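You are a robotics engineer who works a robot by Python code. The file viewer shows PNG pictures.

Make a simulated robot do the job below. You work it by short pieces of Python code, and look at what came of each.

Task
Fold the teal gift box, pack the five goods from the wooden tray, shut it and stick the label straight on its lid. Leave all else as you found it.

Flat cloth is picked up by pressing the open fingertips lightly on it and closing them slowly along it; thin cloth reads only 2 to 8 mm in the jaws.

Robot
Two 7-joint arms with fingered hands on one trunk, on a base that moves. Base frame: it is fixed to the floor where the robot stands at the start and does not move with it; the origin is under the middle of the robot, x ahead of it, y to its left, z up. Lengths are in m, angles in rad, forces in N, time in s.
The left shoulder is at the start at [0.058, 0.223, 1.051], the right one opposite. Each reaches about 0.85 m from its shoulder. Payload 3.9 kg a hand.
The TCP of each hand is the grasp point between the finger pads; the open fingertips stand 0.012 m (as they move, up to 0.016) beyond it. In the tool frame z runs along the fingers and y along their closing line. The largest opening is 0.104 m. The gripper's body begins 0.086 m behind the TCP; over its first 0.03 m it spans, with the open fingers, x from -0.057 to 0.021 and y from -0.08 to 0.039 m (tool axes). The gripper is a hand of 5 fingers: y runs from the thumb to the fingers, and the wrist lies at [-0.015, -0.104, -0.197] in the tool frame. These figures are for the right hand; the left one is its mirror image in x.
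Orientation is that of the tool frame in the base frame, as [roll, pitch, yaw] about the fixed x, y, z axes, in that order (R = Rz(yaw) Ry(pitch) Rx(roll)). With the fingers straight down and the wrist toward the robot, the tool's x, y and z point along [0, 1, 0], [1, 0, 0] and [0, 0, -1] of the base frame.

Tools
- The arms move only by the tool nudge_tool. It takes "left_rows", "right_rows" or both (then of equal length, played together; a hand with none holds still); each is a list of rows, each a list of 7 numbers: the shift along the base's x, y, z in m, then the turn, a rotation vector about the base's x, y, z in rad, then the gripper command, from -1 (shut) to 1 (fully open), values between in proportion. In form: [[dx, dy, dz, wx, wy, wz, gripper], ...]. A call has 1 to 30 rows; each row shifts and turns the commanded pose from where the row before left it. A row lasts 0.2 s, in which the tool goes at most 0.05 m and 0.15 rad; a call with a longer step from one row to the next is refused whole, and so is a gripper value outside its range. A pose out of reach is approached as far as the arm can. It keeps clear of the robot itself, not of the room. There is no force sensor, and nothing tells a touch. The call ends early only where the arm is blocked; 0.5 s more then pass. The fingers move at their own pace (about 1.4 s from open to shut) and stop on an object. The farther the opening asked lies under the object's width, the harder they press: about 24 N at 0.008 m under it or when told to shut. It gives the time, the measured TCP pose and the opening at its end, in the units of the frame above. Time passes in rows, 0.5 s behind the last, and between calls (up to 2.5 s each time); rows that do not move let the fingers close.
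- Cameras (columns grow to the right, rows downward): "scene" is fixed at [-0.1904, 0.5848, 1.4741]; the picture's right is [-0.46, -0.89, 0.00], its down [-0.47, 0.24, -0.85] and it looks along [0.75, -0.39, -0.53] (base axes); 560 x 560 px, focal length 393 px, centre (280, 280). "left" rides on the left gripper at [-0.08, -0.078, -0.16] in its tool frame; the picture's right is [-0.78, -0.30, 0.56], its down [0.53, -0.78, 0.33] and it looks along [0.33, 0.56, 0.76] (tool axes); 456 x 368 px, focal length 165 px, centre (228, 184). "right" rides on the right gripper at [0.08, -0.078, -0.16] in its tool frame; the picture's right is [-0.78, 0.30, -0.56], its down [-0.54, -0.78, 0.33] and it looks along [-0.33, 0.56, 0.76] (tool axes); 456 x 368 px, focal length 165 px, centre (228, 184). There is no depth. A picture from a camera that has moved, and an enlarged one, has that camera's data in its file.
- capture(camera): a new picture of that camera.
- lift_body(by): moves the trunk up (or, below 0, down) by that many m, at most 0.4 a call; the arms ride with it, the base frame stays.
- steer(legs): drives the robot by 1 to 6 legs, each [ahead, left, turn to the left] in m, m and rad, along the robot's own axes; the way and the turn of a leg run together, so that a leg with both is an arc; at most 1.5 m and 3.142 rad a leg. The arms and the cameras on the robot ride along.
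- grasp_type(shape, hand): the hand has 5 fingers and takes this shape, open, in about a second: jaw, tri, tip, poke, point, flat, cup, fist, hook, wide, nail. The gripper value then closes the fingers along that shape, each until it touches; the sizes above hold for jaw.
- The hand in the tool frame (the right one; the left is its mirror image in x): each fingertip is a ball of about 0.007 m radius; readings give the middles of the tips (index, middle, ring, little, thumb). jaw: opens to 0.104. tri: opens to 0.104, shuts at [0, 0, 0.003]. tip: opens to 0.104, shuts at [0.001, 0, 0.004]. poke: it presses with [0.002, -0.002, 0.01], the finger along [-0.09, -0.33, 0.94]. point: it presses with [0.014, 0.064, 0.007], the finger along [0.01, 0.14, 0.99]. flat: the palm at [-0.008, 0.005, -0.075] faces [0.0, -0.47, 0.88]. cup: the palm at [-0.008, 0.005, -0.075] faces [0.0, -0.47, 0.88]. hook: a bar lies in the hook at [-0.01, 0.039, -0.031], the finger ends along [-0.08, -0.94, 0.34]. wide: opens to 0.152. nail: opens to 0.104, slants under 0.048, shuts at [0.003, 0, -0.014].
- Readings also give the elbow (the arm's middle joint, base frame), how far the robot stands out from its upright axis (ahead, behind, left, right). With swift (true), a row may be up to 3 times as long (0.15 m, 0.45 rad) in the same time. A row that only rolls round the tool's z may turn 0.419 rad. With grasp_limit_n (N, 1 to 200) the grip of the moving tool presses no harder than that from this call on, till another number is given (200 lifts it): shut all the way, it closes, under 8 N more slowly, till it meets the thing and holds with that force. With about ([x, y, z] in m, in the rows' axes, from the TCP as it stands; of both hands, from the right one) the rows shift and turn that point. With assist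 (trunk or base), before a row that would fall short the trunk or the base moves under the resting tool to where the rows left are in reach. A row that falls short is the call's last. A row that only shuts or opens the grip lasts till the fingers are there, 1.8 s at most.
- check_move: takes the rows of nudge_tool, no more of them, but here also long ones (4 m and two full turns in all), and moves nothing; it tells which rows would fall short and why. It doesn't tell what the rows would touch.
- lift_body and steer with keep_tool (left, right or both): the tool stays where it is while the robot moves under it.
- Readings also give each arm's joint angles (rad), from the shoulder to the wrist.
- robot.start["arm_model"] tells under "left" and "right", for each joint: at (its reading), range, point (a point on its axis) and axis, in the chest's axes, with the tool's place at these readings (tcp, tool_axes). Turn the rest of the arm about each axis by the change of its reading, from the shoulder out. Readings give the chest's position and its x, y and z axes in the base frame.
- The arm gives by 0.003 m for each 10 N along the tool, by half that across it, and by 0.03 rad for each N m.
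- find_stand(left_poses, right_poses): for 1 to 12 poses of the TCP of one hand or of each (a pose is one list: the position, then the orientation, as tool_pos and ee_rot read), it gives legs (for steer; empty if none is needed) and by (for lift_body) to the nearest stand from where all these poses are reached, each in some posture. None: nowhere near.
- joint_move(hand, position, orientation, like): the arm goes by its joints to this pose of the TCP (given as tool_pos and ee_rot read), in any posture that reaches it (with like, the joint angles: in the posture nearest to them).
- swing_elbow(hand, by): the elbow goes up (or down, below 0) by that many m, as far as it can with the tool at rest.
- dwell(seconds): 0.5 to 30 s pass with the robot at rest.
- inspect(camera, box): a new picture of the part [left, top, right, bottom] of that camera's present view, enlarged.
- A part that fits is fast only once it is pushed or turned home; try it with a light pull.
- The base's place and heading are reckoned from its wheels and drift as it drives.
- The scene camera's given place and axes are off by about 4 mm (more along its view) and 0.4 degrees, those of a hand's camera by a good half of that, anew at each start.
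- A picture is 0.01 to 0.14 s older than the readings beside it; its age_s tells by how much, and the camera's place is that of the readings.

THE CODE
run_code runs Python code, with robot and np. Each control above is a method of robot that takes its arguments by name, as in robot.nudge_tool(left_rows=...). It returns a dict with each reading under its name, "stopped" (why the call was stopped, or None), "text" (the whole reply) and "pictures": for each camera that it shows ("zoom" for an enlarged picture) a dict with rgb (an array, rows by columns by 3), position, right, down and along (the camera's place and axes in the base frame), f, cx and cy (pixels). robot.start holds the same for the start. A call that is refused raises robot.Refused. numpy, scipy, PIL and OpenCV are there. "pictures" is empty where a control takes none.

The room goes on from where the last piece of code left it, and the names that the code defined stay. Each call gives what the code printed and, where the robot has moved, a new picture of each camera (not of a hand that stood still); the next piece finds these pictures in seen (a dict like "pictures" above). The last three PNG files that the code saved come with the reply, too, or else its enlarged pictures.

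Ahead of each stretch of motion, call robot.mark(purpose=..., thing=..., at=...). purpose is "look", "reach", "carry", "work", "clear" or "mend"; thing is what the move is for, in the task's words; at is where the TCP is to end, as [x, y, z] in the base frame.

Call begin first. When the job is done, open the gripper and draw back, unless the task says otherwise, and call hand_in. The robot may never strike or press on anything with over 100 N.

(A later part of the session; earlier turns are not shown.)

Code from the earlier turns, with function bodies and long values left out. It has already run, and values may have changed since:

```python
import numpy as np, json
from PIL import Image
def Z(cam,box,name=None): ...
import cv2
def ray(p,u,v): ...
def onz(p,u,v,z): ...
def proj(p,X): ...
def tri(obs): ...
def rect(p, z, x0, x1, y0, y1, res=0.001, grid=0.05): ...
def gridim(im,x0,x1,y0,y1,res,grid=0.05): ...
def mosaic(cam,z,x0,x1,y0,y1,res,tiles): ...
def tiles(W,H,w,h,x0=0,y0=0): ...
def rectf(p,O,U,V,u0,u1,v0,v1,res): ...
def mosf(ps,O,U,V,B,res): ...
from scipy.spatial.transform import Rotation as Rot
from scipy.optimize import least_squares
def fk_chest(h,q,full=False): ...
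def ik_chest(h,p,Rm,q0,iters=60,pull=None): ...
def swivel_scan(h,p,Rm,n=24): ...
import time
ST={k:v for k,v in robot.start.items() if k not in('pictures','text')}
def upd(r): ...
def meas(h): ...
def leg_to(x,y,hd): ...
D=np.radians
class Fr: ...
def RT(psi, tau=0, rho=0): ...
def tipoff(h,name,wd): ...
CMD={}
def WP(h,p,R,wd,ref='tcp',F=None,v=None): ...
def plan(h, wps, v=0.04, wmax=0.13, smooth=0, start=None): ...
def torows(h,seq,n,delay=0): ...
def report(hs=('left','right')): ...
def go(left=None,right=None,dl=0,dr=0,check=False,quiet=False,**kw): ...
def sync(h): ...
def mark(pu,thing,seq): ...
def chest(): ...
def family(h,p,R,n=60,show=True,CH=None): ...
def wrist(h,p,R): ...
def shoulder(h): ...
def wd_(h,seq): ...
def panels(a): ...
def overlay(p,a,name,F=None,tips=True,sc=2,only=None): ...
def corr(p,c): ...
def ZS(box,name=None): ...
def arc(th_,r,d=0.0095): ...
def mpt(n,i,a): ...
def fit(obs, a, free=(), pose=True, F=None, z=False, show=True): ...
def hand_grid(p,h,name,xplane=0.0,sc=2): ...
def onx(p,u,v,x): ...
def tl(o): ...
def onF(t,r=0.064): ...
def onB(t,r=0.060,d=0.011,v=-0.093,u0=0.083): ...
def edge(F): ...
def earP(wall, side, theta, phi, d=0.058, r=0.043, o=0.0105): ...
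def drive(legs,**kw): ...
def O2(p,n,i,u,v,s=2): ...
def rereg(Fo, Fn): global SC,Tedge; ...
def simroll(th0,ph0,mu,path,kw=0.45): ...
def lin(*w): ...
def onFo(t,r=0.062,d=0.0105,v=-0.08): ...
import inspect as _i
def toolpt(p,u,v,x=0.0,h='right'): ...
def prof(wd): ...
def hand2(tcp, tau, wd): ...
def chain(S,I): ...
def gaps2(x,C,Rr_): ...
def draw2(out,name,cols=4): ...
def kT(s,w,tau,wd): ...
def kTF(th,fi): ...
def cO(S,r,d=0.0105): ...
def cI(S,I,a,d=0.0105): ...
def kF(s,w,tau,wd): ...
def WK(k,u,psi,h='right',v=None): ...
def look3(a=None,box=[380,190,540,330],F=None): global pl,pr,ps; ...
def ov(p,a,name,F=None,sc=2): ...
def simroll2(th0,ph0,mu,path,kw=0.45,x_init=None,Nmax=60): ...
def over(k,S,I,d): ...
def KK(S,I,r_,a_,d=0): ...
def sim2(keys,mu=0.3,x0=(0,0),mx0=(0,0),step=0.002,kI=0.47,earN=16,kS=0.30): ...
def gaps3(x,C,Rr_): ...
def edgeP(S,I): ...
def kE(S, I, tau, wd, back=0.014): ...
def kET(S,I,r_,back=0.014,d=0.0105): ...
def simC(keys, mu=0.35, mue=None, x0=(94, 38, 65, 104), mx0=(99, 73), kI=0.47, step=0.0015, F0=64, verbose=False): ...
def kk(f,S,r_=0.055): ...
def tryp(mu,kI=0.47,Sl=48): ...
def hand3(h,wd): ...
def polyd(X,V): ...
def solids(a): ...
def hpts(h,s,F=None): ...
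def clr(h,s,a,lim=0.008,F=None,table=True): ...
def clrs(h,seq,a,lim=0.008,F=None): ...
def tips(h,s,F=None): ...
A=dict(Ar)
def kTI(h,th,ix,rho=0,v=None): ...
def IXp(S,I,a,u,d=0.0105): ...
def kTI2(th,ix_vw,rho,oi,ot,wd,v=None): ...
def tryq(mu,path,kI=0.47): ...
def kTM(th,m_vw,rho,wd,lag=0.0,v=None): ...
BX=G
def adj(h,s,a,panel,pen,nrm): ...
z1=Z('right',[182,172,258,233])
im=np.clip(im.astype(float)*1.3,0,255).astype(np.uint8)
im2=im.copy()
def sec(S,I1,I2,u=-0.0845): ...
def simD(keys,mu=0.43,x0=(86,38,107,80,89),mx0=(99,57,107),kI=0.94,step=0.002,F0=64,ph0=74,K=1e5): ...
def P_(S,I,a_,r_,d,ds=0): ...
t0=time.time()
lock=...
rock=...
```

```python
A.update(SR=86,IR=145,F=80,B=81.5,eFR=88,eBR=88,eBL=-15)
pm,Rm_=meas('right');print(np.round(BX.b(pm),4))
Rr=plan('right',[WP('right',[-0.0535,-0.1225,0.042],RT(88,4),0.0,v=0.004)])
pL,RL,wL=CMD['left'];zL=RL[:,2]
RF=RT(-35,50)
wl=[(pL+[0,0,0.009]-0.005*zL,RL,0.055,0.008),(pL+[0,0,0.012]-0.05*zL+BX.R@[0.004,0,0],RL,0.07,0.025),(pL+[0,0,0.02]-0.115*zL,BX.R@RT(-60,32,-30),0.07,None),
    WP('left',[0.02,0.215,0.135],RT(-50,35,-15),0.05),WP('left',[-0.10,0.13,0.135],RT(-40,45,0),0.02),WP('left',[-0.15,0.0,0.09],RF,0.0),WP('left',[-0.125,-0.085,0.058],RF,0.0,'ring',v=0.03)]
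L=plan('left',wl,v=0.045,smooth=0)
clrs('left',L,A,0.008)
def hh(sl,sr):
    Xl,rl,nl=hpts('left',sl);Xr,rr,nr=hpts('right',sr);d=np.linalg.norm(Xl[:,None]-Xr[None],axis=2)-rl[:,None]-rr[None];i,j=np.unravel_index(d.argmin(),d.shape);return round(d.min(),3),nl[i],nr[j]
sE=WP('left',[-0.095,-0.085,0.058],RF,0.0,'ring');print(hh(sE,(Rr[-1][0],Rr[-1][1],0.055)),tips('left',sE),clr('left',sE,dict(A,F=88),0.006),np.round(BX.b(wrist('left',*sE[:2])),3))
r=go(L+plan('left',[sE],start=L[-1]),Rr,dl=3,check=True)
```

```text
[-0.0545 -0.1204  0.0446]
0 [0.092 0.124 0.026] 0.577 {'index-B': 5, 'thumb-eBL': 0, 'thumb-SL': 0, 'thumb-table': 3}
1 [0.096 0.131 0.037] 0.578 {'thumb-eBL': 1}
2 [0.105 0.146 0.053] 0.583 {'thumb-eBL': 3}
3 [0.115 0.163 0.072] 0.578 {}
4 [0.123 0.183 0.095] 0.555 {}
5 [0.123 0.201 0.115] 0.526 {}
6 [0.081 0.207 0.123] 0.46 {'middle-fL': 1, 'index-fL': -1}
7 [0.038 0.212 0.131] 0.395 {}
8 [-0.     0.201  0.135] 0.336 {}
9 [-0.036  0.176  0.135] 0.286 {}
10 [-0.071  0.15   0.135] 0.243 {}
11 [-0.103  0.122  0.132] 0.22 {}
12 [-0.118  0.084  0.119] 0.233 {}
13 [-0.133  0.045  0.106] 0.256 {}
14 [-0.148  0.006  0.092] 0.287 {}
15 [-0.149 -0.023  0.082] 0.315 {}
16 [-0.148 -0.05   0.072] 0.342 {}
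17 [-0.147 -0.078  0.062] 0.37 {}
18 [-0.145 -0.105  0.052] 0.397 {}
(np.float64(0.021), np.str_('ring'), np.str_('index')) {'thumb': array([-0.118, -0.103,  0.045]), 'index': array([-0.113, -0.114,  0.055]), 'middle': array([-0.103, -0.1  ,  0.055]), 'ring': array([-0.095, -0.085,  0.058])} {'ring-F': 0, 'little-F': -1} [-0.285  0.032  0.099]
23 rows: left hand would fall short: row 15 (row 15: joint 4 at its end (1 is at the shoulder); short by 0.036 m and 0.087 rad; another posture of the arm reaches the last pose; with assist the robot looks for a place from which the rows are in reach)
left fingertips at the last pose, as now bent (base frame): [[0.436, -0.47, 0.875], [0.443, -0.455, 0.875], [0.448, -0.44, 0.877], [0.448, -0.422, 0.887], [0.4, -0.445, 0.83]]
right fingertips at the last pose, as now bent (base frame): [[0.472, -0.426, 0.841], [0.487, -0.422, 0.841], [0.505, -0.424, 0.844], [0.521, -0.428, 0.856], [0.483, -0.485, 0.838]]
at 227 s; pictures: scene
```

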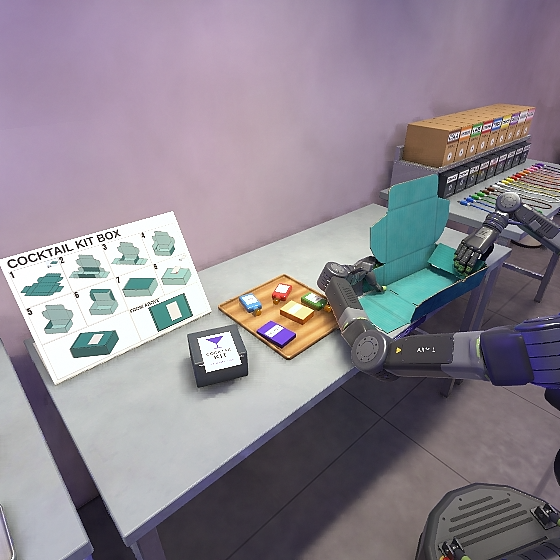

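```python
tL=pL+RL@tipoff('left','thumb',wL)
RL2=Rot.from_rotvec([0,0,D(-6)]).as_matrix()@RL
s=(tL+BX.R@[-0.001,0,0]-RL2@tipoff('left','thumb',0.044),RL2,0.044,0.003)
s2=(s[0]+[0,0,0.0089],s[1],s[2]);print(tips('left',s2),clr('left',s2,dict(A,B=87),0.005))
L=plan('left',[s],wmax=0.04)
mark('work','back wall of the teal gift box',L)
r=go(L,None);print(ST['right_fingertips']);look3(box=[400,220,510,320])
z1=Z('right',[182,172,258,233])
im=cv2.resize(z1['rgb'][60:260,130:350],None,fx=4,fy=4,interpolation=cv2.INTER_CUBIC);Image.fromarray(im).save('z1.png')
```

```text
{'thumb': array([0.071, 0.143, 0.012]), 'index': array([0.093, 0.098, 0.04 ]), 'middle': array([0.107, 0.099, 0.03 ]), 'ring': array([0.122, 0.103, 0.023])} {'index-B': -2, 'thumb-eBL': -9, 'thumb-SL': 2, 'thumb-table': 5}
left tcp [0.0861 0.1224 0.0252] err mm [ 0.2 -0.1  7.6] rot deg [-0.2  0.1  0.6] w 0.0576 elbow [-0.16   0.425  0.092] q [1.096, 0.464, -0.515, 0.862, 1.957, -1.274, -0.709]
    idx [0.0978 0.0932 0.0402] mid [0.1075 0.0974 0.0301] thumb [0.0706 0.147  0.0114]
right tcp [-0.0546 -0.1205  0.0419] err mm [-1.6  6.  10.9] rot deg [ 1.2 -0.5  0.4] w 0.0492 elbow [-0.335 -0.24   0.148] q [1.34, 0.358, -0.723, 1.016, 1.585, -1.761, -1.3]
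    idx [-0.0594 -0.0844  0.0402] mid [-0.044  -0.0823  0.0416] thumb [-0.0561 -0.1446  0.0385]
t 228.4 chest [-0.0485, -0.2371, 1.0579]
[[0.0058, 0.0357, 0.0043], [-0.0095, 0.0383, 0.0032], [-0.0269, 0.0364, -0.0015], [-0.0433, 0.0311, -0.011], [0.0009, -0.0243, 0.0016]]
at 228 s; pictures: scene, left, rr.png, ss.png, z1.png
```

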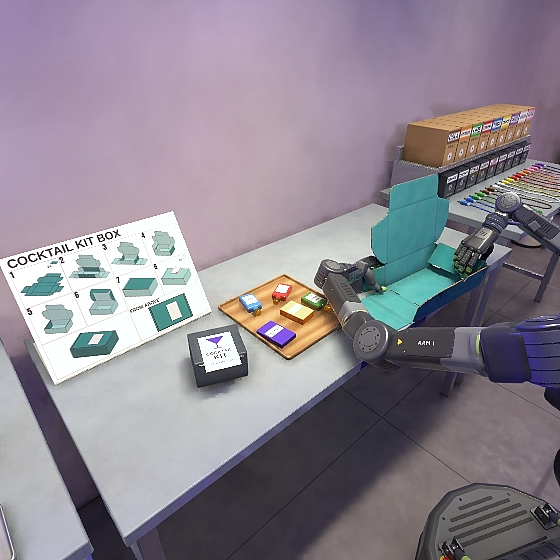

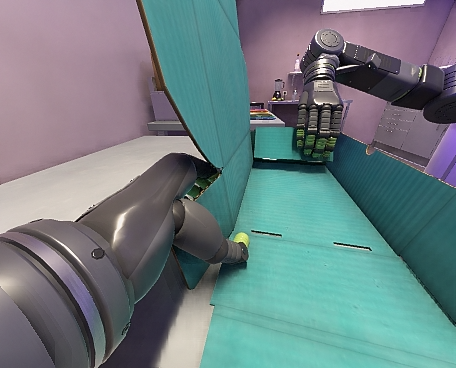

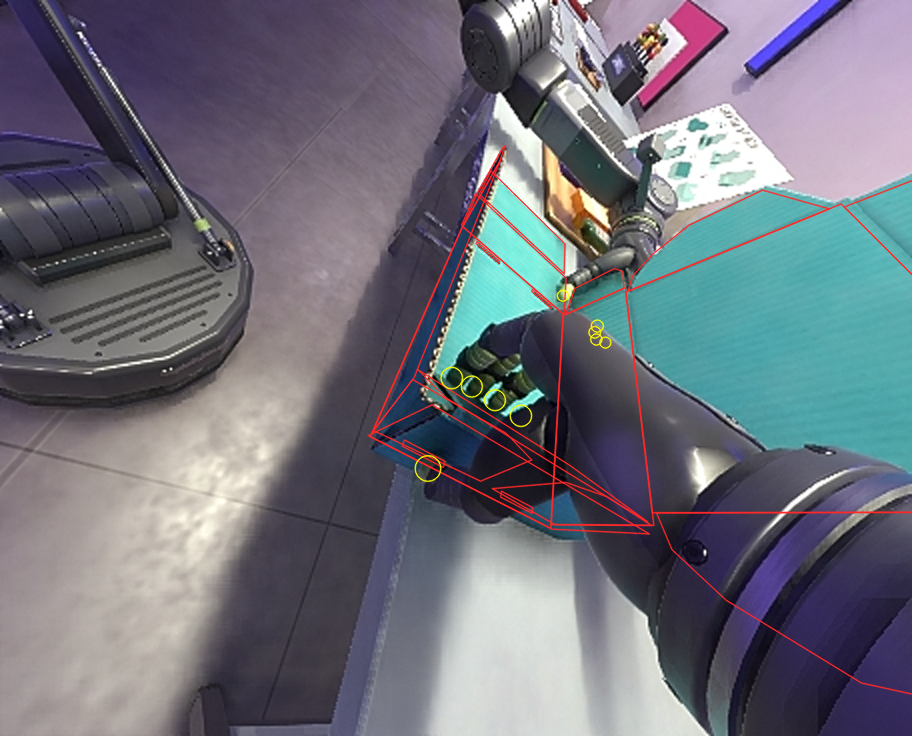

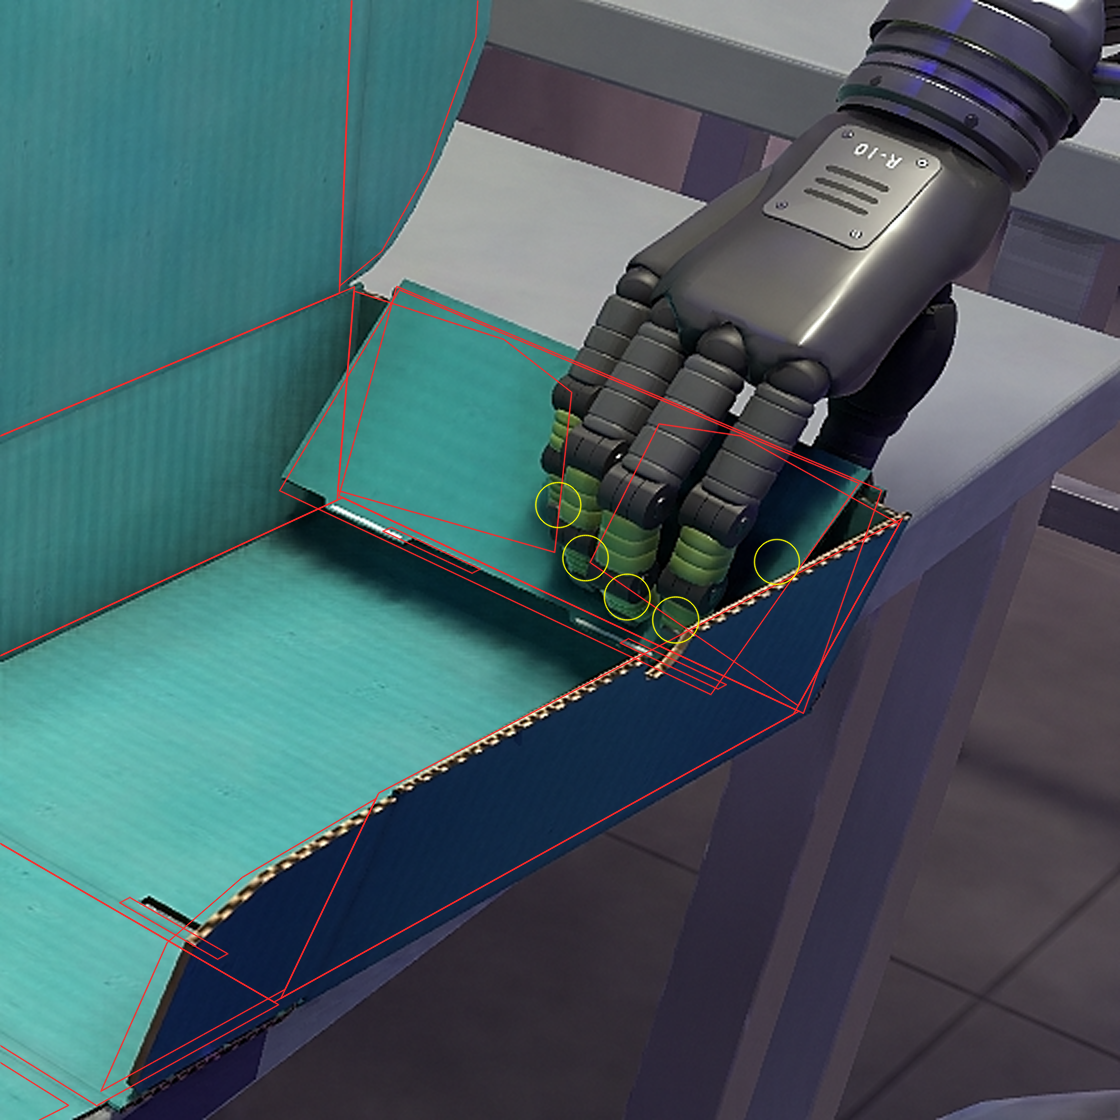

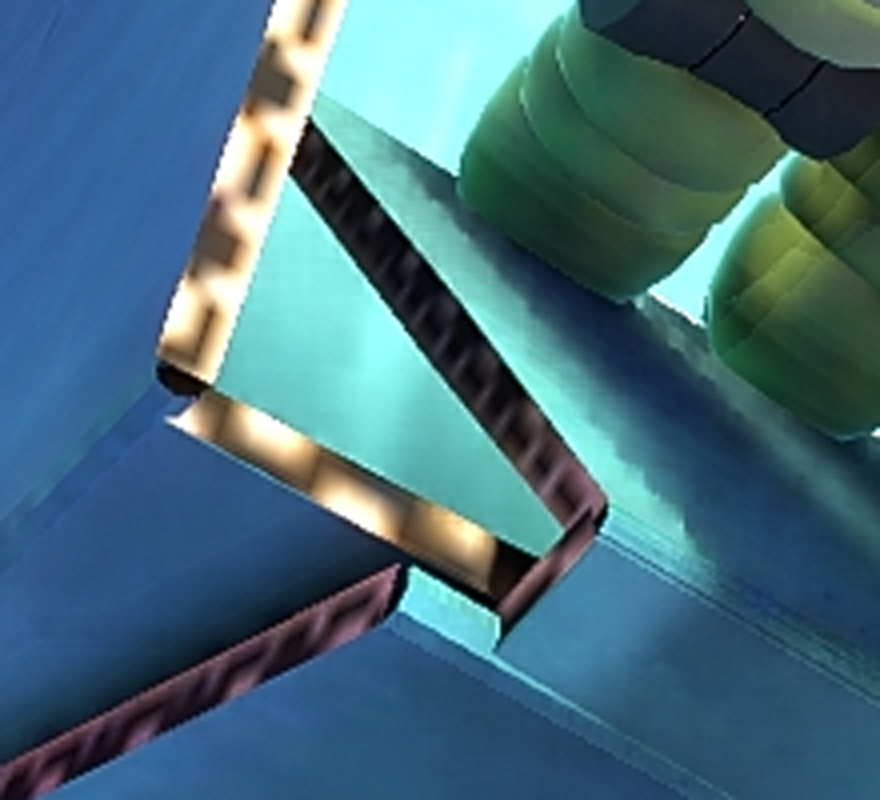

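```python
src=_i.getsource(simD).replace('K=1e5):','K=1e5,rt=0.073):').replace('(0.054,0.071,0),(0.054,0.071,0.003)','(0.054,rt,0),(0.054,rt,0.003)');exec(src)
def Q_(S,I,a_,d,th=None,dv=0):
    f=cI(S,I,a_,0.0105-d)+[dv,0];return [*f,*(cO(*th) if th else cO(55,0.05))]
pth=[Q_(88,142,0.057,0.003),Q_(88,125,0.04,0.003),Q_(88,113,0.024,0.007),Q_(82,114,0.024,0.010,dv=-0.002),Q_(75,118,0.024,0.011,dv=-0.003),Q_(75,123,0.024,0.011,dv=-0.003),
     Q_(80,133,0.028,0.009,(78,0.045)),Q_(84,149,0.032,0.007,(83,0.04)),Q_(86,162,0.036,0.006,(86,0.036)),Q_(88,176,0.042,0.006,(88,0.034))]
for mu in(0.43,0.52,0.62):
    o=simD(pth,mu=mu,x0=(88,40,102,80,89),mx0=(99,62,107));print(mu,'S I1 I2 F phi a f thumb ear dx dw');print(np.round(o).astype(int))
```

```text
0.43 S I1 I2 F phi a f thumb ear dx dw
[[87 51 73 82 89 44  9  0  7  3  2]
 [85 46 68 82 89 31 12  0 10  3  3]
 [85 46 69 82 89 23 20  0 19  5  6]
 [80 44 65 82 88 19 29  0 20  5 10]
 [80 44 65 82 88 19 33  0 23  5 11]
 [84 57 77 86 89 21 19  0  7  2  7]
 [86 64 83 86 89 28 18  3  6  2  6]
 [87 73 88 86 90 32 17  7  6  2  6]
 [87 83 93 86 90 38 16 10  5  2  5]]
0.52 S I1 I2 F phi a f thumb ear dx dw
[[87 50 73 81 89 44  9  0 12  3  2]
 [86 46 68 81 89 30 12  0 11  4  3]
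 [86 46 69 81 89 22 20  0 21  6  5]
 [83 44 65 81 89 17 30  0 25  7  9]
 [83 43 66 81 89 16 34  0 29  7 11]
 [86 58 77 83 89 18 20  0  7  2  8]
 [87 65 84 84 90 27 17  1  7  3  6]
 [87 71 89 84 90 31 18  6 12  2  7]
 [88 76 99 84 90 37 19 11 36  2  6]]
0.62 S I1 I2 F phi a f thumb ear dx dw
[[ 87  46  76  81  89  45  11   0  31   4   2]
 [ 87  46  68  81  89  29  12   0  12   4   3]
 [ 87  46  69  81  89  22  20   0  23   7   5]
 [ 86  45  67  81  89  15  30   0  29  10   8]
 [ 86  45  69  81  89  15  34   0  35  10   9]
 [ 87  56  77  82  89  16  22   0  13   1   9]
 [ 87  57  87  82  89  26  22   1  38   3   9]
 [ 87  58  96  82  90  29  25   8  61   2  11]
 [ 88  62 107  82  90  35  26  14  92   3  11]]
at 228 s; pictures: none, as the robot has not moved
```

```python
src=src.replace('np.sqrt(mu*N/sl)','np.sqrt(np.r_[np.full(12,mu),0.43,0.43]*N/sl)');exec(src)
def R_(fv,fw,th=None): return [fv,fw,*(cO(*th) if th else cO(40,0.05))]
def Q2(S,I,a_,d,th=None): return R_(*cI(S,I,a_,0.0105-d),th)
pth=[R_(-0.083,0.041),R_(-0.086,0.065),R_(-0.093,0.081),R_(-0.101,0.091),R_(-0.112,0.091),R_(-0.124,0.088),R_(-0.134,0.084),R_(-0.137,0.080),
     Q2(70,122,0.028,0.007,(68,0.05)),Q2(76,127,0.03,0.006,(76,0.05)),Q2(80,136,0.032,0.006,(80,0.048)),Q2(83,149,0.035,0.005,(83,0.045)),Q2(86,163,0.04,0.005,(86,0.04)),Q2(88,177,0.045,0.005,(88,0.034))]
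for mu in(0.43,0.6,0.8):
    o=simD(pth,mu=mu,x0=(88,40,102,80,89),mx0=(99,60,107));print(mu,'S I1 I2 F phi a f thumb ear dx dw');print(np.round(o).astype(int))
```

```text
0.43 S I1 I2 F phi a f thumb ear dx dw
[[ 87  51  74  82  89  48   8   0   6   3   2]
 [ 84  44  67  82  89  42   7   0   5   2   2]
 [ 78  40  63  80  87  42   6   0   3   0   2]
 [ 72  40  63  81  86  40   8   0   5   1   3]
 [ 65  42  64  81  85  38  13   0   7   1   5]
 [ 58  43  65  82  83  38  17   0   7   0   6]
 [ 55  44  66  83  83  38  22   0  10   0   8]
 [ 65  42  69  83  97  36  35  21  13  -1   7]
 [ 72  43  69  86 108  36  38  21  13   0   8]
 [ 76  45  72  92 112  36  42  22  15   0  10]
 [ 77  45  72  92 113  36  60  25  23  -2  15]
 [ 78  43  74  92 113  36  88  38  36  -1  21]
 [ 74  39  82  92 106  36 104  65  47   0  28]]
0.6 S I1 I2 F phi a f thumb ear dx dw
[[ 87  47  77  81  89  48  10   0  31   3   2]
 [ 85  44  66  81  89  39   7   0   5   2   2]
 [ 80  40  62  80  88  38   5   0   2   0   2]
 [ 75  40  62  80  87  36   8   0   5   1   3]
 [ 70  41  63  81  86  31  13   0   7   1   5]
 [ 64  42  64  81  84  30  18   0   8   1   7]
 [ 62  43  64  81  84  30  23   0  11   1   9]
 [ 70  42  65  81  95  30  31   5  12  -1  10]
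 [ 77  41  64  82 106  30  36   8  14   0  11]
 [ 81  41  64  84 113  30  48   9  19   1  15]
 [ 84  40  65  85 118  30  65  15  27   3  19]
 [ 86  38  68  86 121  30  92  30  41   6  25]
 [ 83  34  72  85 116  29 118  54  57   7  31]]
0.8 S I1 I2 F phi a f thumb ear dx dw
[[ 88  43  80  80  89  48  11   0  53   4   3]
 [ 86  44  66  80  89  38   7   0   5   2   2]
 [ 81  39  62  80  88  37   5   0   2   0   2]
 [ 77  40  62  80  87  33   8   0   4   1   3]
 [ 74  40  62  80  86  26  13   0   7   2   5]
 [ 69  41  62  81  85  24  18   0   8   1   7]
 [ 67  42  62  81  85  23  24   0  12   2   9]
 [ 74  41  63  80  95  23  30   0  11  -1  11]
 [ 81  41  62  82 106  23  34   0  12   0  12]
 [ 86  41  61  83 113  23  45   0  17   1  16]
 [ 89  41  61  85 118  23  60   0  23   3  21]
 [ 90  40  62  85 120  23  85  10  35   6  27]
 [ 87  35  68  84 114  23 113  38  54   7  33]]
at 228 s; pictures: none, as the robot has not moved
```

```python
pl=robot.capture(camera='left')['pictures']['left'];ps=ZS([335,170,515,345]);overlay(pl,A,'ll.png');overlay(ps,A,'ss.png')
```

```text
at 228 s; pictures: ll.png, ss.png
```

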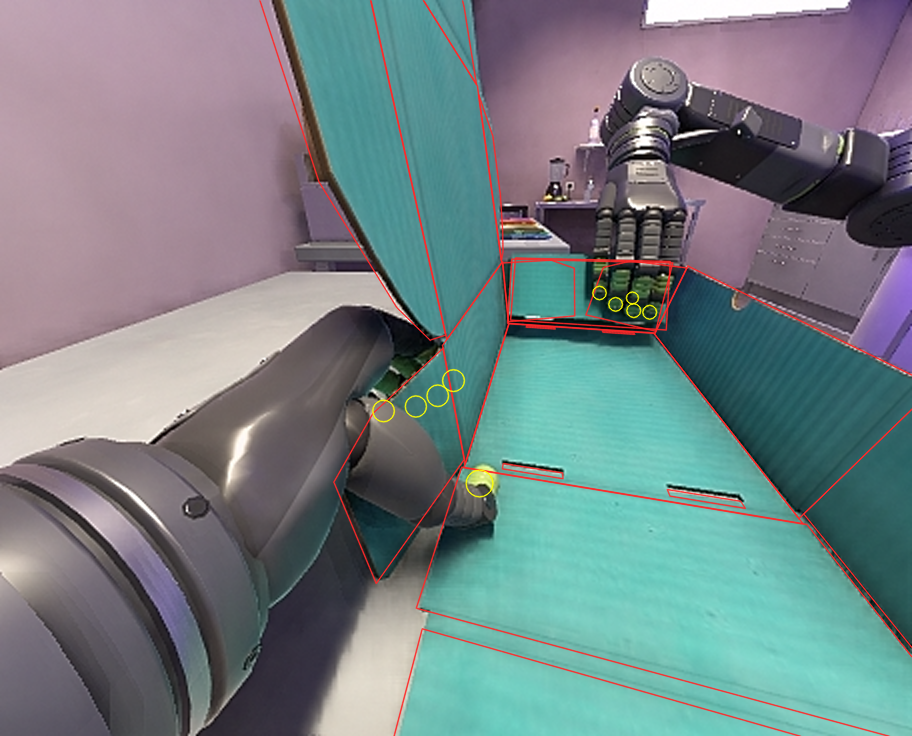

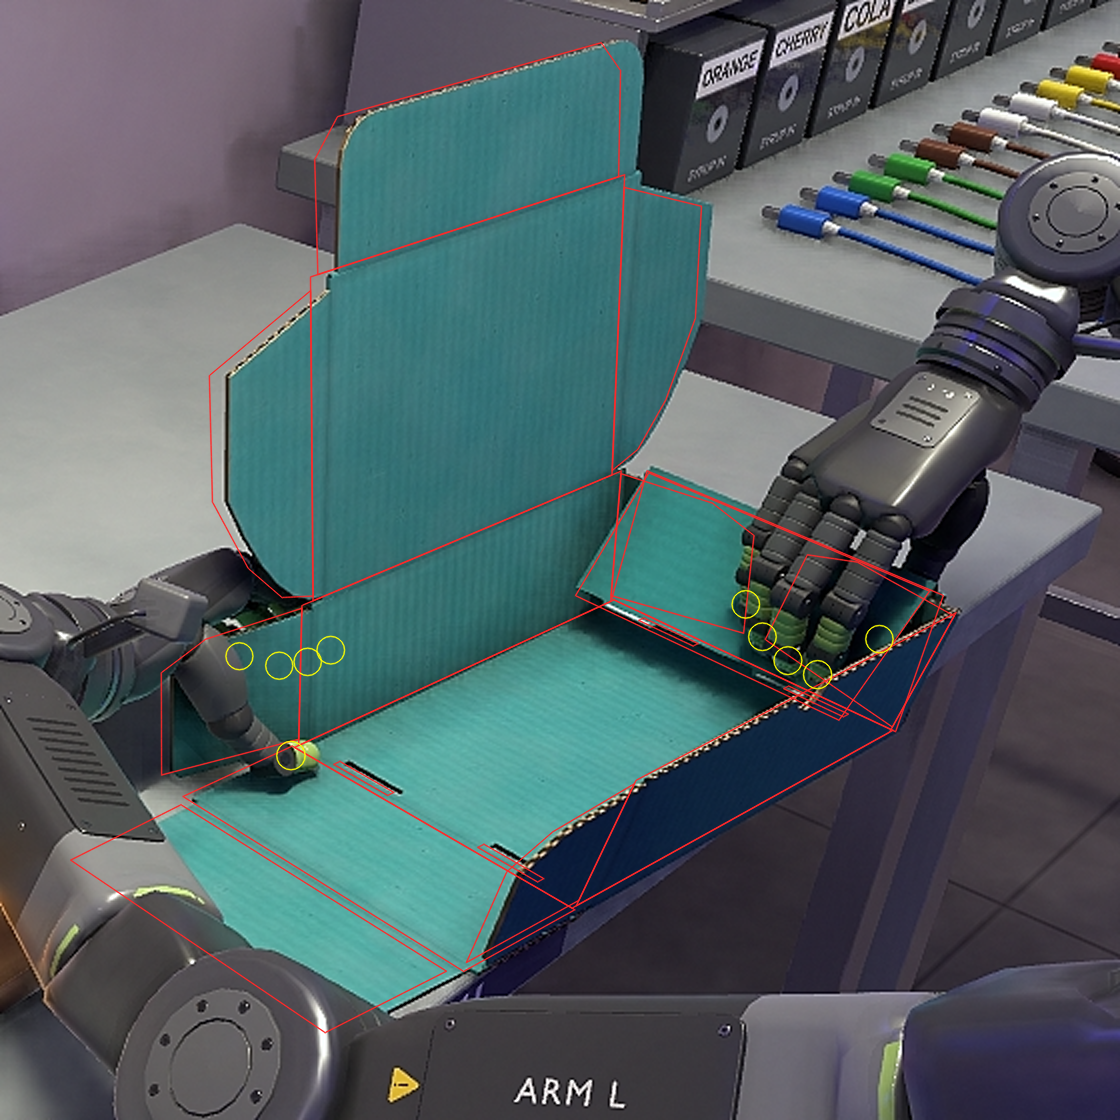

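```python
obs=[O2(pl,'slotL1','c',533,467),O2(pl,'slotL0','c',705,493),O2(pl,'F',3,685,266),O2(pl,'B',3,503,264),O2(ps,'slotL1','c',374,777),O2(ps,'B',3,622,470),O2(ps,'F',3,957,610),O2(ps,'lid',3,637,173),O2(ps,'lid',2,329,275),O2(ps,'eFL',2,527,866),O2(ps,'eFL',1,482,957),O2(ps,'IR',2,578,590)]
G,b=fit(obs,A,free=['IR','F','B','lid']);BX=G;A.update(b)
pL,RL,wL=CMD['left'];t=tips('left',CMD['left']);print(t)
def eP(f,B_=81.5,d=0.057,r_=0.052): return earP(1,1,B_,f,d,r_)
ix0=BX.b(meas('left')[0]+meas('left')[1]@np.array(ST['left_fingertips'][0]));print(ix0)
wl=[(pL+[0,0,0.011]+BX.R@[0.003,0.003,0],RL,0.054,0.01),WP('left',[0.122,0.135,0.052],RT(-84,32,-32),0.054,'index',v=0.025),WP('left',[0.122,0.18,0.056],RT(-86,30,-20),0.052,'index',v=0.025)]
n1=len(plan('left',wl));FS=[]
for f,ps_,ro in((0,-85,-14),(25,-82,-6),(50,-76,0),(75,-66,0),(100,-55,0),(118,-48,0),(131,-44,0)):
    wl.append(WP('left',eP(f),RT(ps_,30,ro),0.052,'index',v=0.02));FS.append(f)
L=plan('left',wl)
for s in L:
    ix=tips('left',s)['index'];fs=np.arange(-20,135);f=fs[np.argmin([np.linalg.norm(eP(x)-ix) for x in fs])]
    print(f,ix,round(np.linalg.norm(wrist('left',*s[:2])-shoulder('left')),3),clr('left',s,dict(A,eBL=f if ix[1]>0.17 or ix[0]<0.09 else -12),0.007))
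r=go(L,None,check=True)
```

```text
shift [-0.0004 -0.0048 -0.    ] turn 0.78 heading 8.75 {'IR': np.float64(143.2), 'F': np.float64(79.6), 'B': np.float64(82.1), 'lid': np.float64(-0.9)} res mm [ 1.6 -0.7 -0.1 -1.1 -0.7 -1.5 -1.2 -4.1 -0.9 -0.   1.  -0.9  1.9 -0.9
 -0.1  0.4 -0.2  1.5 -1.9  1.9 -0.6  1.7 -0.6  0.5]
{'thumb': array([0.073, 0.147, 0.003]), 'index': array([0.095, 0.101, 0.032]), 'middle': array([0.108, 0.103, 0.021]), 'ring': array([0.124, 0.106, 0.014])}
[0.09954667 0.09660292 0.04021888]
134 [0.1   0.101 0.043] 0.593 {'index-B': 1, 'thumb-eBL': -11, 'thumb-SL': 0, 'thumb-table': 3}
-20 [0.11  0.116 0.048] 0.604 {'thumb-eBL': -12, 'thumb-SL': 5}
-20 [0.122 0.136 0.052] 0.616 {'thumb-eBL': -7}
-20 [0.122 0.161 0.054] 0.611 {}
-16 [0.118 0.181 0.055] 0.599 {'index-eBL': 0}
4 [0.097 0.183 0.053] 0.564 {'index-eBL': 1}
24 [0.077 0.182 0.056] 0.523 {'index-eBL': 1}
42 [0.061 0.174 0.059] 0.481 {'index-eBL': 0}
61 [0.048 0.162 0.061] 0.443 {'index-eBL': 1}
78 [0.038 0.148 0.062] 0.409 {'index-eBL': 1}
94 [0.035 0.132 0.063] 0.383 {'index-eBL': 0}
112 [0.035 0.114 0.063] 0.368 {'middle-eBL': 4, 'index-eBL': 0}
130 [0.041 0.097 0.062] 0.365 {'middle-eBL': 0, 'index-eBL': -1, 'ring-eBL': 4}
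13 rows: every row is in reach
left fingertips at the last pose, as now bent (base frame): [[0.545, -0.238, 0.864], [0.553, -0.223, 0.863], [0.561, -0.21, 0.865], [0.566, -0.194, 0.878], [0.499, -0.2, 0.834]]
at 228 s; pictures: scene
```

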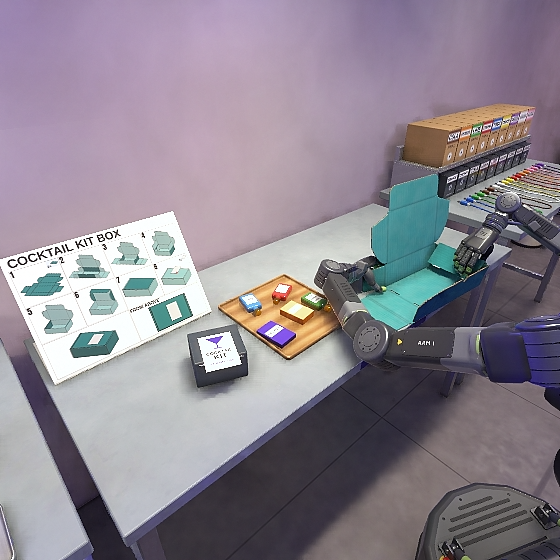

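```python
wl=[WP('left',[0.103,0.106,0.049],RT(-72,34,-38),0.054,'index',v=0.01),WP('left',[0.113,0.135,0.056],RT(-64,32,-36),0.058,'index',v=0.02),WP('left',[0.116,0.165,0.057],RT(-72,30,-28),0.058,'index',v=0.02),WP('left',[0.114,0.183,0.056],RT(-84,30,-18),0.054,'index',v=0.02)]
for f,ps_,ro in((5,-85,-12),(25,-82,-6),(50,-76,0),(75,-66,0),(100,-55,0),(118,-48,0),(130,-44,0)):
    wl.append(WP('left',eP(f),RT(ps_,30,ro),0.054,'index',v=0.018))
L=plan('left',wl)
for s in L:
    ix=tips('left',s)['index'];fs=np.arange(-20,135);f=fs[np.argmin([np.linalg.norm(eP(x)-ix) for x in fs])]
    print(f,ix,round(np.linalg.norm(wrist('left',*s[:2])-shoulder('left')),3),clr('left',s,dict(A,eBL=f if ix[1]>0.175 or ix[0]<0.09 else -8),0.007))
Rr=plan('right',[(CMD['right'][0]+[0,0,0.003],CMD['right'][1],0.0,0.002)])
r=go(L,Rr,check=True)
```

```text
134 [0.1   0.104 0.042] 0.572 {'index-B': 1, 'thumb-eBL': -7, 'thumb-SL': 1, 'thumb-table': 4}
134 [0.105 0.111 0.05 ] 0.552 {'index-B': 5, 'thumb-eBL': 2}
-20 [0.111 0.13  0.055] 0.536 {}
-20 [0.114 0.147 0.057] 0.542 {}
-20 [0.116 0.164 0.057] 0.557 {}
-17 [0.115 0.172 0.057] 0.571 {'index-eBL': 7}
-12 [0.114 0.181 0.056] 0.584 {'index-eBL': 1}
2 [0.099 0.184 0.054] 0.567 {'index-eBL': 0}
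19 [0.082 0.183 0.056] 0.532 {'index-eBL': 0}
36 [0.066 0.177 0.058] 0.495 {'index-eBL': 0}
52 [0.053 0.169 0.06 ] 0.459 {'index-eBL': 0}
67 [0.044 0.157 0.061] 0.428 {'index-eBL': 0}
83 [0.037 0.143 0.062] 0.401 {'index-eBL': 1}
97 [0.034 0.129 0.063] 0.378 {'middle-eBL': 7, 'index-eBL': 0}
113 [0.035 0.113 0.063] 0.366 {'middle-eBL': 4, 'index-eBL': 0}
130 [0.041 0.097 0.062] 0.364 {'middle-eBL': 1, 'index-eBL': 0, 'ring-eBL': 5}
16 rows: every row is in reach
left fingertips at the last pose, as now bent (base frame): [[0.544, -0.236, 0.863], [0.552, -0.222, 0.862], [0.56, -0.208, 0.865], [0.565, -0.192, 0.877], [0.498, -0.199, 0.834]]
right fingertips at the last pose, as now bent (base frame): [[0.473, -0.431, 0.832], [0.488, -0.427, 0.833], [0.506, -0.427, 0.836], [0.522, -0.431, 0.847], [0.484, -0.49, 0.831]]
at 228 s; pictures: scene
```

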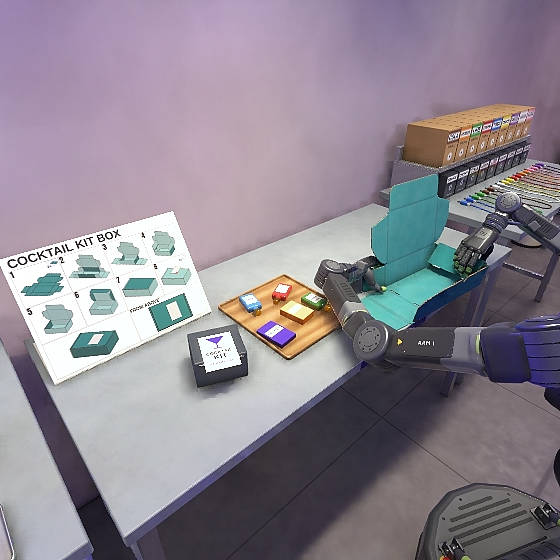

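```python
mark('reach','rear left ear of the teal gift box',L[:7])
r=go(L[:7],Rr);A['eBL']=-8;look3(box=[335,170,515,345])
```

```text
left tcp [0.1092 0.2092 0.0408] err mm [-2.2 -2.5 -0.3] rot deg [-0.3 -0.2  0.2] w 0.0542 elbow [-0.158  0.484  0.112] q [1.121, 0.625, -0.497, 0.941, 1.915, -1.363, -0.941]
    idx [0.112  0.1778 0.0561] mid [0.128  0.1809 0.0502] thumb [0.0983 0.2361 0.0222]
right tcp [-0.0543 -0.1172  0.043 ] err mm [-0.   3.8  9. ] rot deg [ 0.6 -0.3  0.3] w 0.048 elbow [-0.339 -0.232  0.147] q [1.344, 0.358, -0.724, 1.016, 1.578, -1.765, -1.297]
    idx [-0.0586 -0.0819  0.0417] mid [-0.0424 -0.0803  0.0415] thumb [-0.0552 -0.1404  0.0385]
t 231.1 chest [-0.0476, -0.2371, 1.0591]
at 231 s; pictures: scene, left, ll.png, rr.png, ss.png
```

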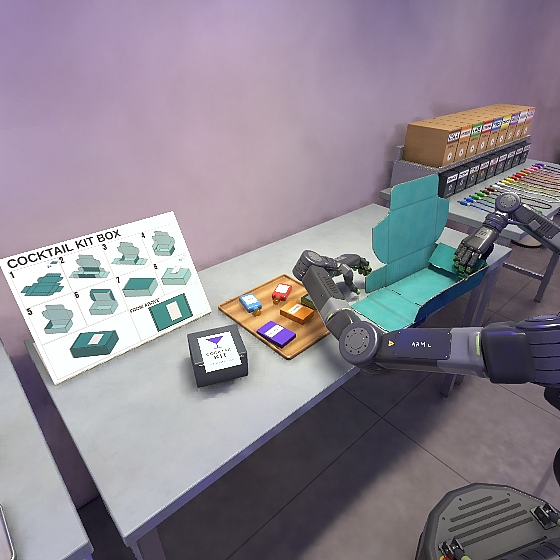

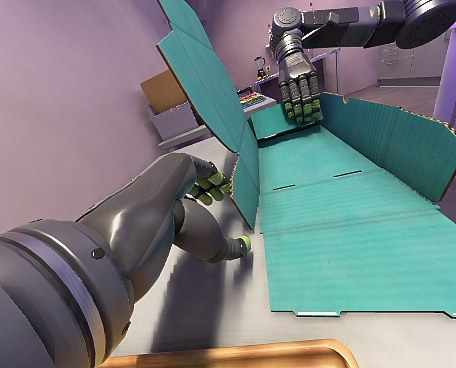

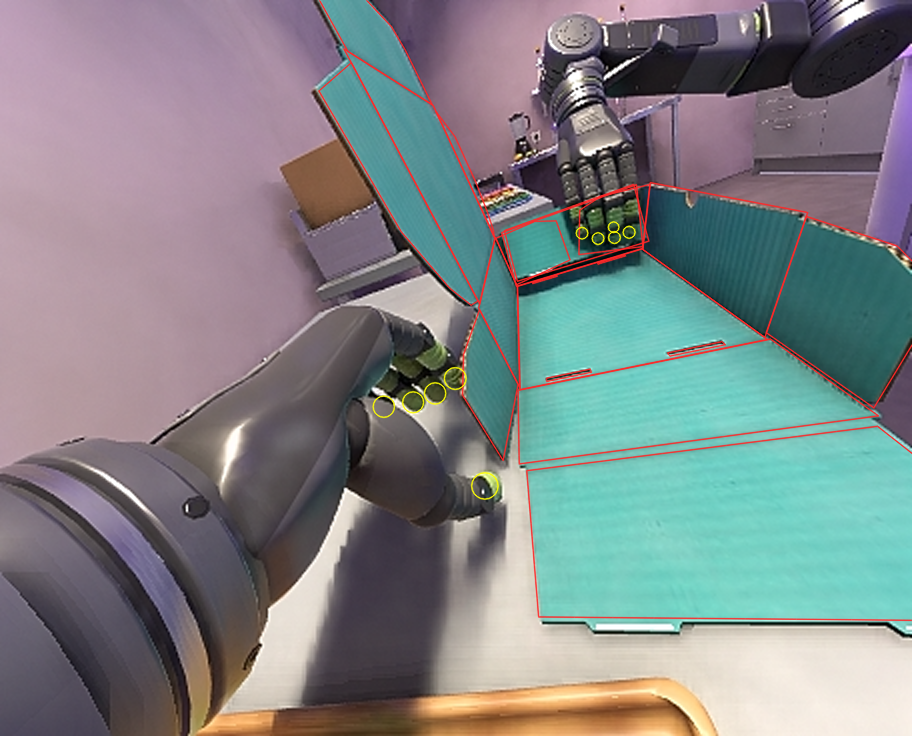

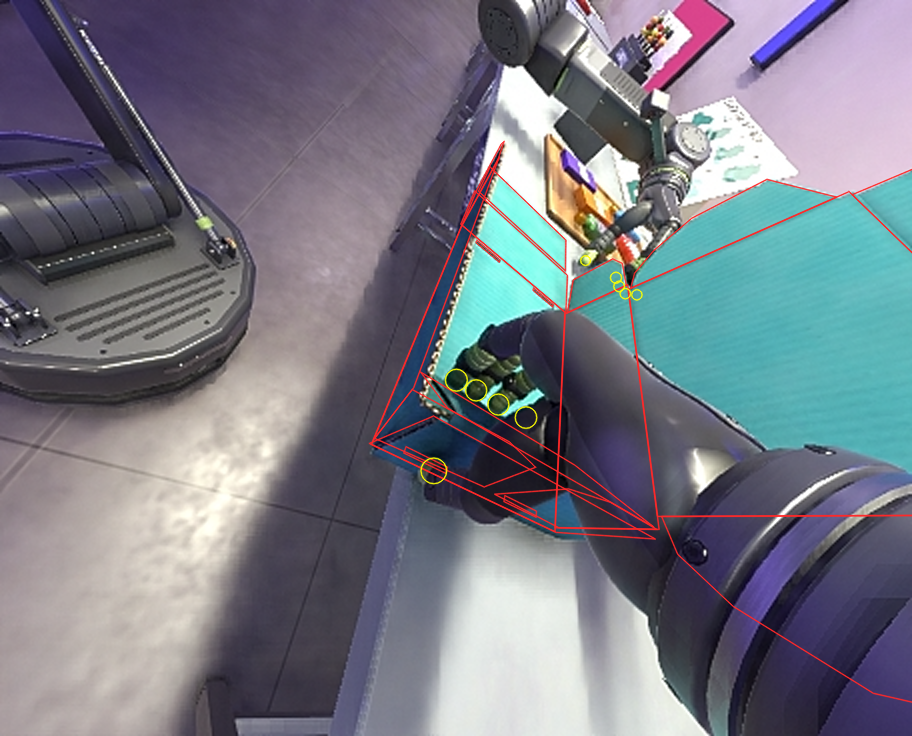

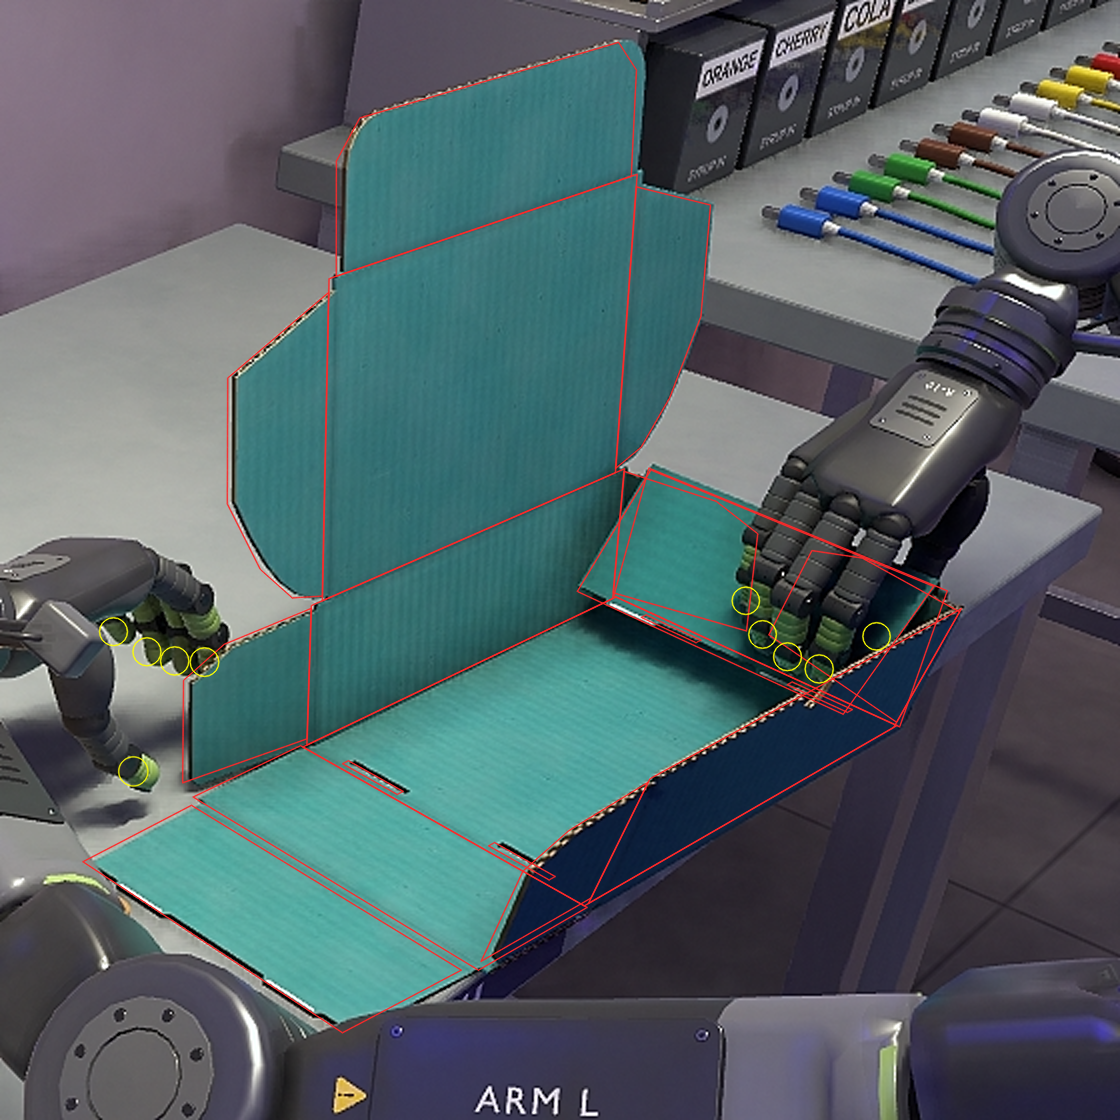

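```python
sT=WP('left',[-0.028,0.131,0.058],RT(15,15),0.104)
for q,e,m in family('left',sT[0],sT[1],n=14,show=False):
    if m>0.1: print(np.round(q,2),np.round(e,3),round(m,2))
L1=L[7:]
wl=[WP('left',eP(100),RT(-44,30,0),0.056,'index',v=0.025),WP('left',eP(62,r_=0.056),RT(-40,30,0),0.06,'index',v=0.025),WP('left',eP(52,r_=0.10),RT(-28,25,0),0.07,'index',v=0.025),WP('left',[-0.035,0.145,0.135],RT(14,15),0.104,v=0.03)]
L2=plan('left',wl,start=L1[-1],smooth=1)
clrs('left',L2[3:],dict(A,eBL=65),0.01)
r=go(L1+L2+plan('left',[sT],start=L2[-1]),None,check=True)
```

```text
[ 0.67 -0.24 -0.44  1.98 -0.81 -1.89  0.57] [-0.303  0.249 -0.015] 0.12
0 [0.026 0.19  0.074] 0.33 {}
1 [0.023 0.189 0.092] 0.324 {}
2 [0.016 0.184 0.101] 0.32 {}
3 [0.006 0.176 0.108] 0.319 {}
4 [-0.005  0.168  0.115] 0.324 {}
5 [-0.015  0.16   0.122] 0.334 {}
6 [-0.025  0.153  0.128] 0.348 {}
7 [-0.035  0.145  0.135] 0.365 {}
22 rows: every row is in reach
left fingertips at the last pose, as now bent (base frame): [[0.503, -0.206, 0.865], [0.496, -0.19, 0.865], [0.49, -0.175, 0.868], [0.482, -0.161, 0.881], [0.44, -0.227, 0.848]]
at 231 s; pictures: scene
```

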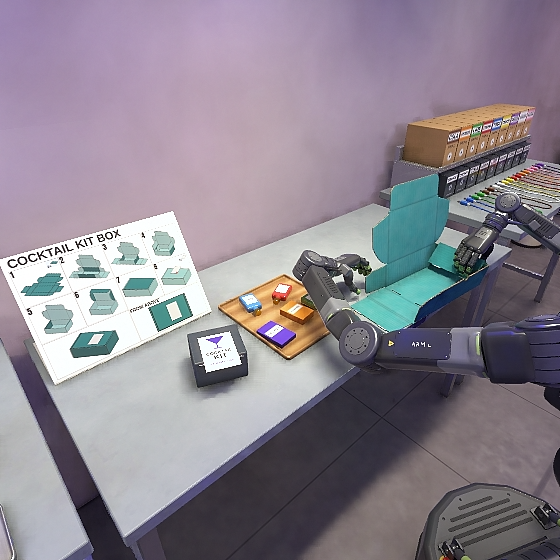

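```python
import inspect as _i
print(A); print(CMD); print(L1); print(L2)
look3(box=[335,170,515,345])
```

```text
{'F': np.float64(79.56525230339638), 'B': np.float64(82.06483421595192), 'lid': np.float64(-0.884327796609781), 'T': np.float64(-1.4855321027644564), 'eBR': 88, 'eFR': 88, 'SR': 86, 'IR': np.float64(143.16538697939916), 'eBL': -8}
{'left': [array([ 0.59641043, -0.11195263,  0.84110799]), array([[ 0.9084522 ,  0.39612812, -0.13340583],
       [ 0.26063095, -0.78634587, -0.56011756],
       [-0.32678144,  0.47407034, -0.81760088]]), np.float64(0.0544305327882516)], 'right': [array([ 0.4833169 , -0.46603795,  0.83400001]), array([[-0.99457446, -0.10388454, -0.00544436],
       [-0.1040271 ,  0.99321143,  0.05205201],
       [ 0.        ,  0.05233596, -0.99862953]]), np.float64(0.0)]}
[(array([ 0.58371011, -0.11118031,  0.83929371]), array([[ 0.94594657,  0.31705819, -0.06825832],
       [ 0.23430065, -0.81359855, -0.53212837],
       [-0.22425052,  0.48737204, -0.8439077 ]]), np.float64(0.054)), (array([ 0.56684027, -0.11469243,  0.84142305]), array([[ 0.95301673,  0.30167288,  0.02743341],
       [ 0.27263392, -0.81474454, -0.51172461],
       [-0.13202222,  0.49516139, -0.85871143]]), np.float64(0.054)), (array([ 0.55172733, -0.12254271,  0.84406045]), array([[ 0.94121731,  0.31591438,  0.11961638],
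       [ 0.33292609, -0.80758297, -0.4867956 ],
       [-0.05718557,  0.49800386, -0.86528721]]), np.float64(0.054)), (array([ 0.5380295 , -0.13290317,  0.84639178]), array([[ 0.91536603,  0.34868148,  0.20131135],
       [ 0.4026227 , -0.79273023, -0.45768301],
       [ 0.        ,  0.5       , -0.8660254 ]]), np.float64(0.054)), (array([ 0.52768557, -0.14692528,  0.84775509]), array([[ 0.86844284,  0.42936614,  0.24789465],
       [ 0.49578931, -0.75209356, -0.43422142],
       [ 0.        ,  0.5       , -0.8660254 ]]), np.float64(0.054)), (array([ 0.5203036 , -0.16237799,  0.84869583]), array([[ 0.80840612,  0.50976432,  0.29431257],
       [ 0.58862513, -0.70010024, -0.40420306],
       [ 0.        ,  0.5       , -0.8660254 ]]), np.float64(0.054)), (array([ 0.51596772, -0.17930192,  0.84920199]), array([[ 0.73413902,  0.58803055,  0.3394996 ],
       [ 0.67899919, -0.63578304, -0.36706951],
       [-0.        ,  0.5       , -0.8660254 ]]), np.float64(0.054)), (array([ 0.51705302, -0.19659502,  0.84897488]), array([[ 0.65546298,  0.65404603,  0.37761365],
       [ 0.75522731, -0.56764759, -0.32773149],
       [-0.        ,  0.5       , -0.8660254 ]]), np.float64(0.054)), (array([ 0.52240153, -0.21307632,  0.84816156]), array([[ 0.57709592,  0.70726249,  0.40833819],
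       [ 0.81667637, -0.49977973, -0.28854796],
       [-0.        ,  0.5       , -0.8660254 ]]), np.float64(0.054))]
[(array([ 0.51501795, -0.19151462,  0.84866649]), array([[ 0.57709592,  0.70726249,  0.40833819],
       [ 0.81667637, -0.49977973, -0.28854796],
       [-0.        ,  0.5       , -0.8660254 ]]), np.float64(0.05551434832313917)), (array([ 0.51274346, -0.16969234,  0.84983391]), array([[ 0.55229697,  0.72195986,  0.41682372],
       [ 0.83364744, -0.47830321, -0.27614849],
       [ 0.        ,  0.5       , -0.8660254 ]]), np.float64(0.05772180518378271)), (array([ 0.51412507, -0.15282825,  0.85723081]), array([[ 0.50905921,  0.74753925,  0.42666591],
       [ 0.86073138, -0.44184626, -0.25281095],
       [-0.00046537,  0.49594047, -0.8683564 ]]), np.float64(0.0605380848611599)), (array([ 0.51525287, -0.14607756,  0.87435543]), array([[ 0.41023044,  0.81247941,  0.41423204],
       [ 0.9119792 , -0.36436517, -0.18849924],
       [-0.00222002,  0.45509914, -0.89043801]]), np.float64(0.06585570830200513)), (array([ 0.5129446 , -0.14754478,  0.89151868]), array([[ 0.30503404,  0.86576852,  0.39673556],
       [ 0.95233892, -0.27634521, -0.12916616],
       [-0.00219202,  0.41722679, -0.90879976]]), np.float64(0.07120599751979376)), (array([ 0.50609181, -0.15436967,  0.90141718]), array([[ 0.19106974,  0.90376015,  0.38302733],
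       [ 0.98152383, -0.17187192, -0.08408933],
       [-0.01016495,  0.39201738, -0.91990165]]), np.float64(0.07667166459982813)), (array([ 0.49724852, -0.1635412 ,  0.90813374]), array([[ 0.07428852,  0.92850351,  0.36381651],
       [ 0.9971263 , -0.06372994, -0.04095901],
       [-0.01484458,  0.36581379, -0.93056967]]), np.float64(0.08213733167986251)), (array([ 0.48840523, -0.17271272,  0.91485031]), array([[-0.04360228,  0.93963684,  0.33938394],
       [ 0.99891822,  0.04649968, -0.00040574],
       [-0.01616249,  0.33899911, -0.94064785]]), np.float64(0.08760299875989688)), (array([ 0.47956194, -0.18188425,  0.92156688]), array([[-0.16087911,  0.93699737,  0.31008683],
       [ 0.9868734 ,  0.15720541,  0.03697758],
       [-0.01409943,  0.31196537, -0.94998885]]), np.float64(0.09306866583993124)), (array([ 0.47071866, -0.19105578,  0.92828344]), array([[-0.2758274 ,  0.9206237 ,  0.2763535 ],
       [ 0.96116794,  0.26676874,  0.07064442],
       [-0.00868555,  0.28510779, -0.95845611]]), np.float64(0.09853433291996562)), (array([ 0.46187537, -0.2002273 ,  0.93500001]), array([[-0.3867666 ,  0.8907552 ,  0.23867714],
       [ 0.92217764,  0.37358785,  0.10010256],
       [-0.        ,  0.25881905, -0.96592583]]), np.float64(0.104))]
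at 231 s; pictures: ll.png, rr.png, ss.png
```

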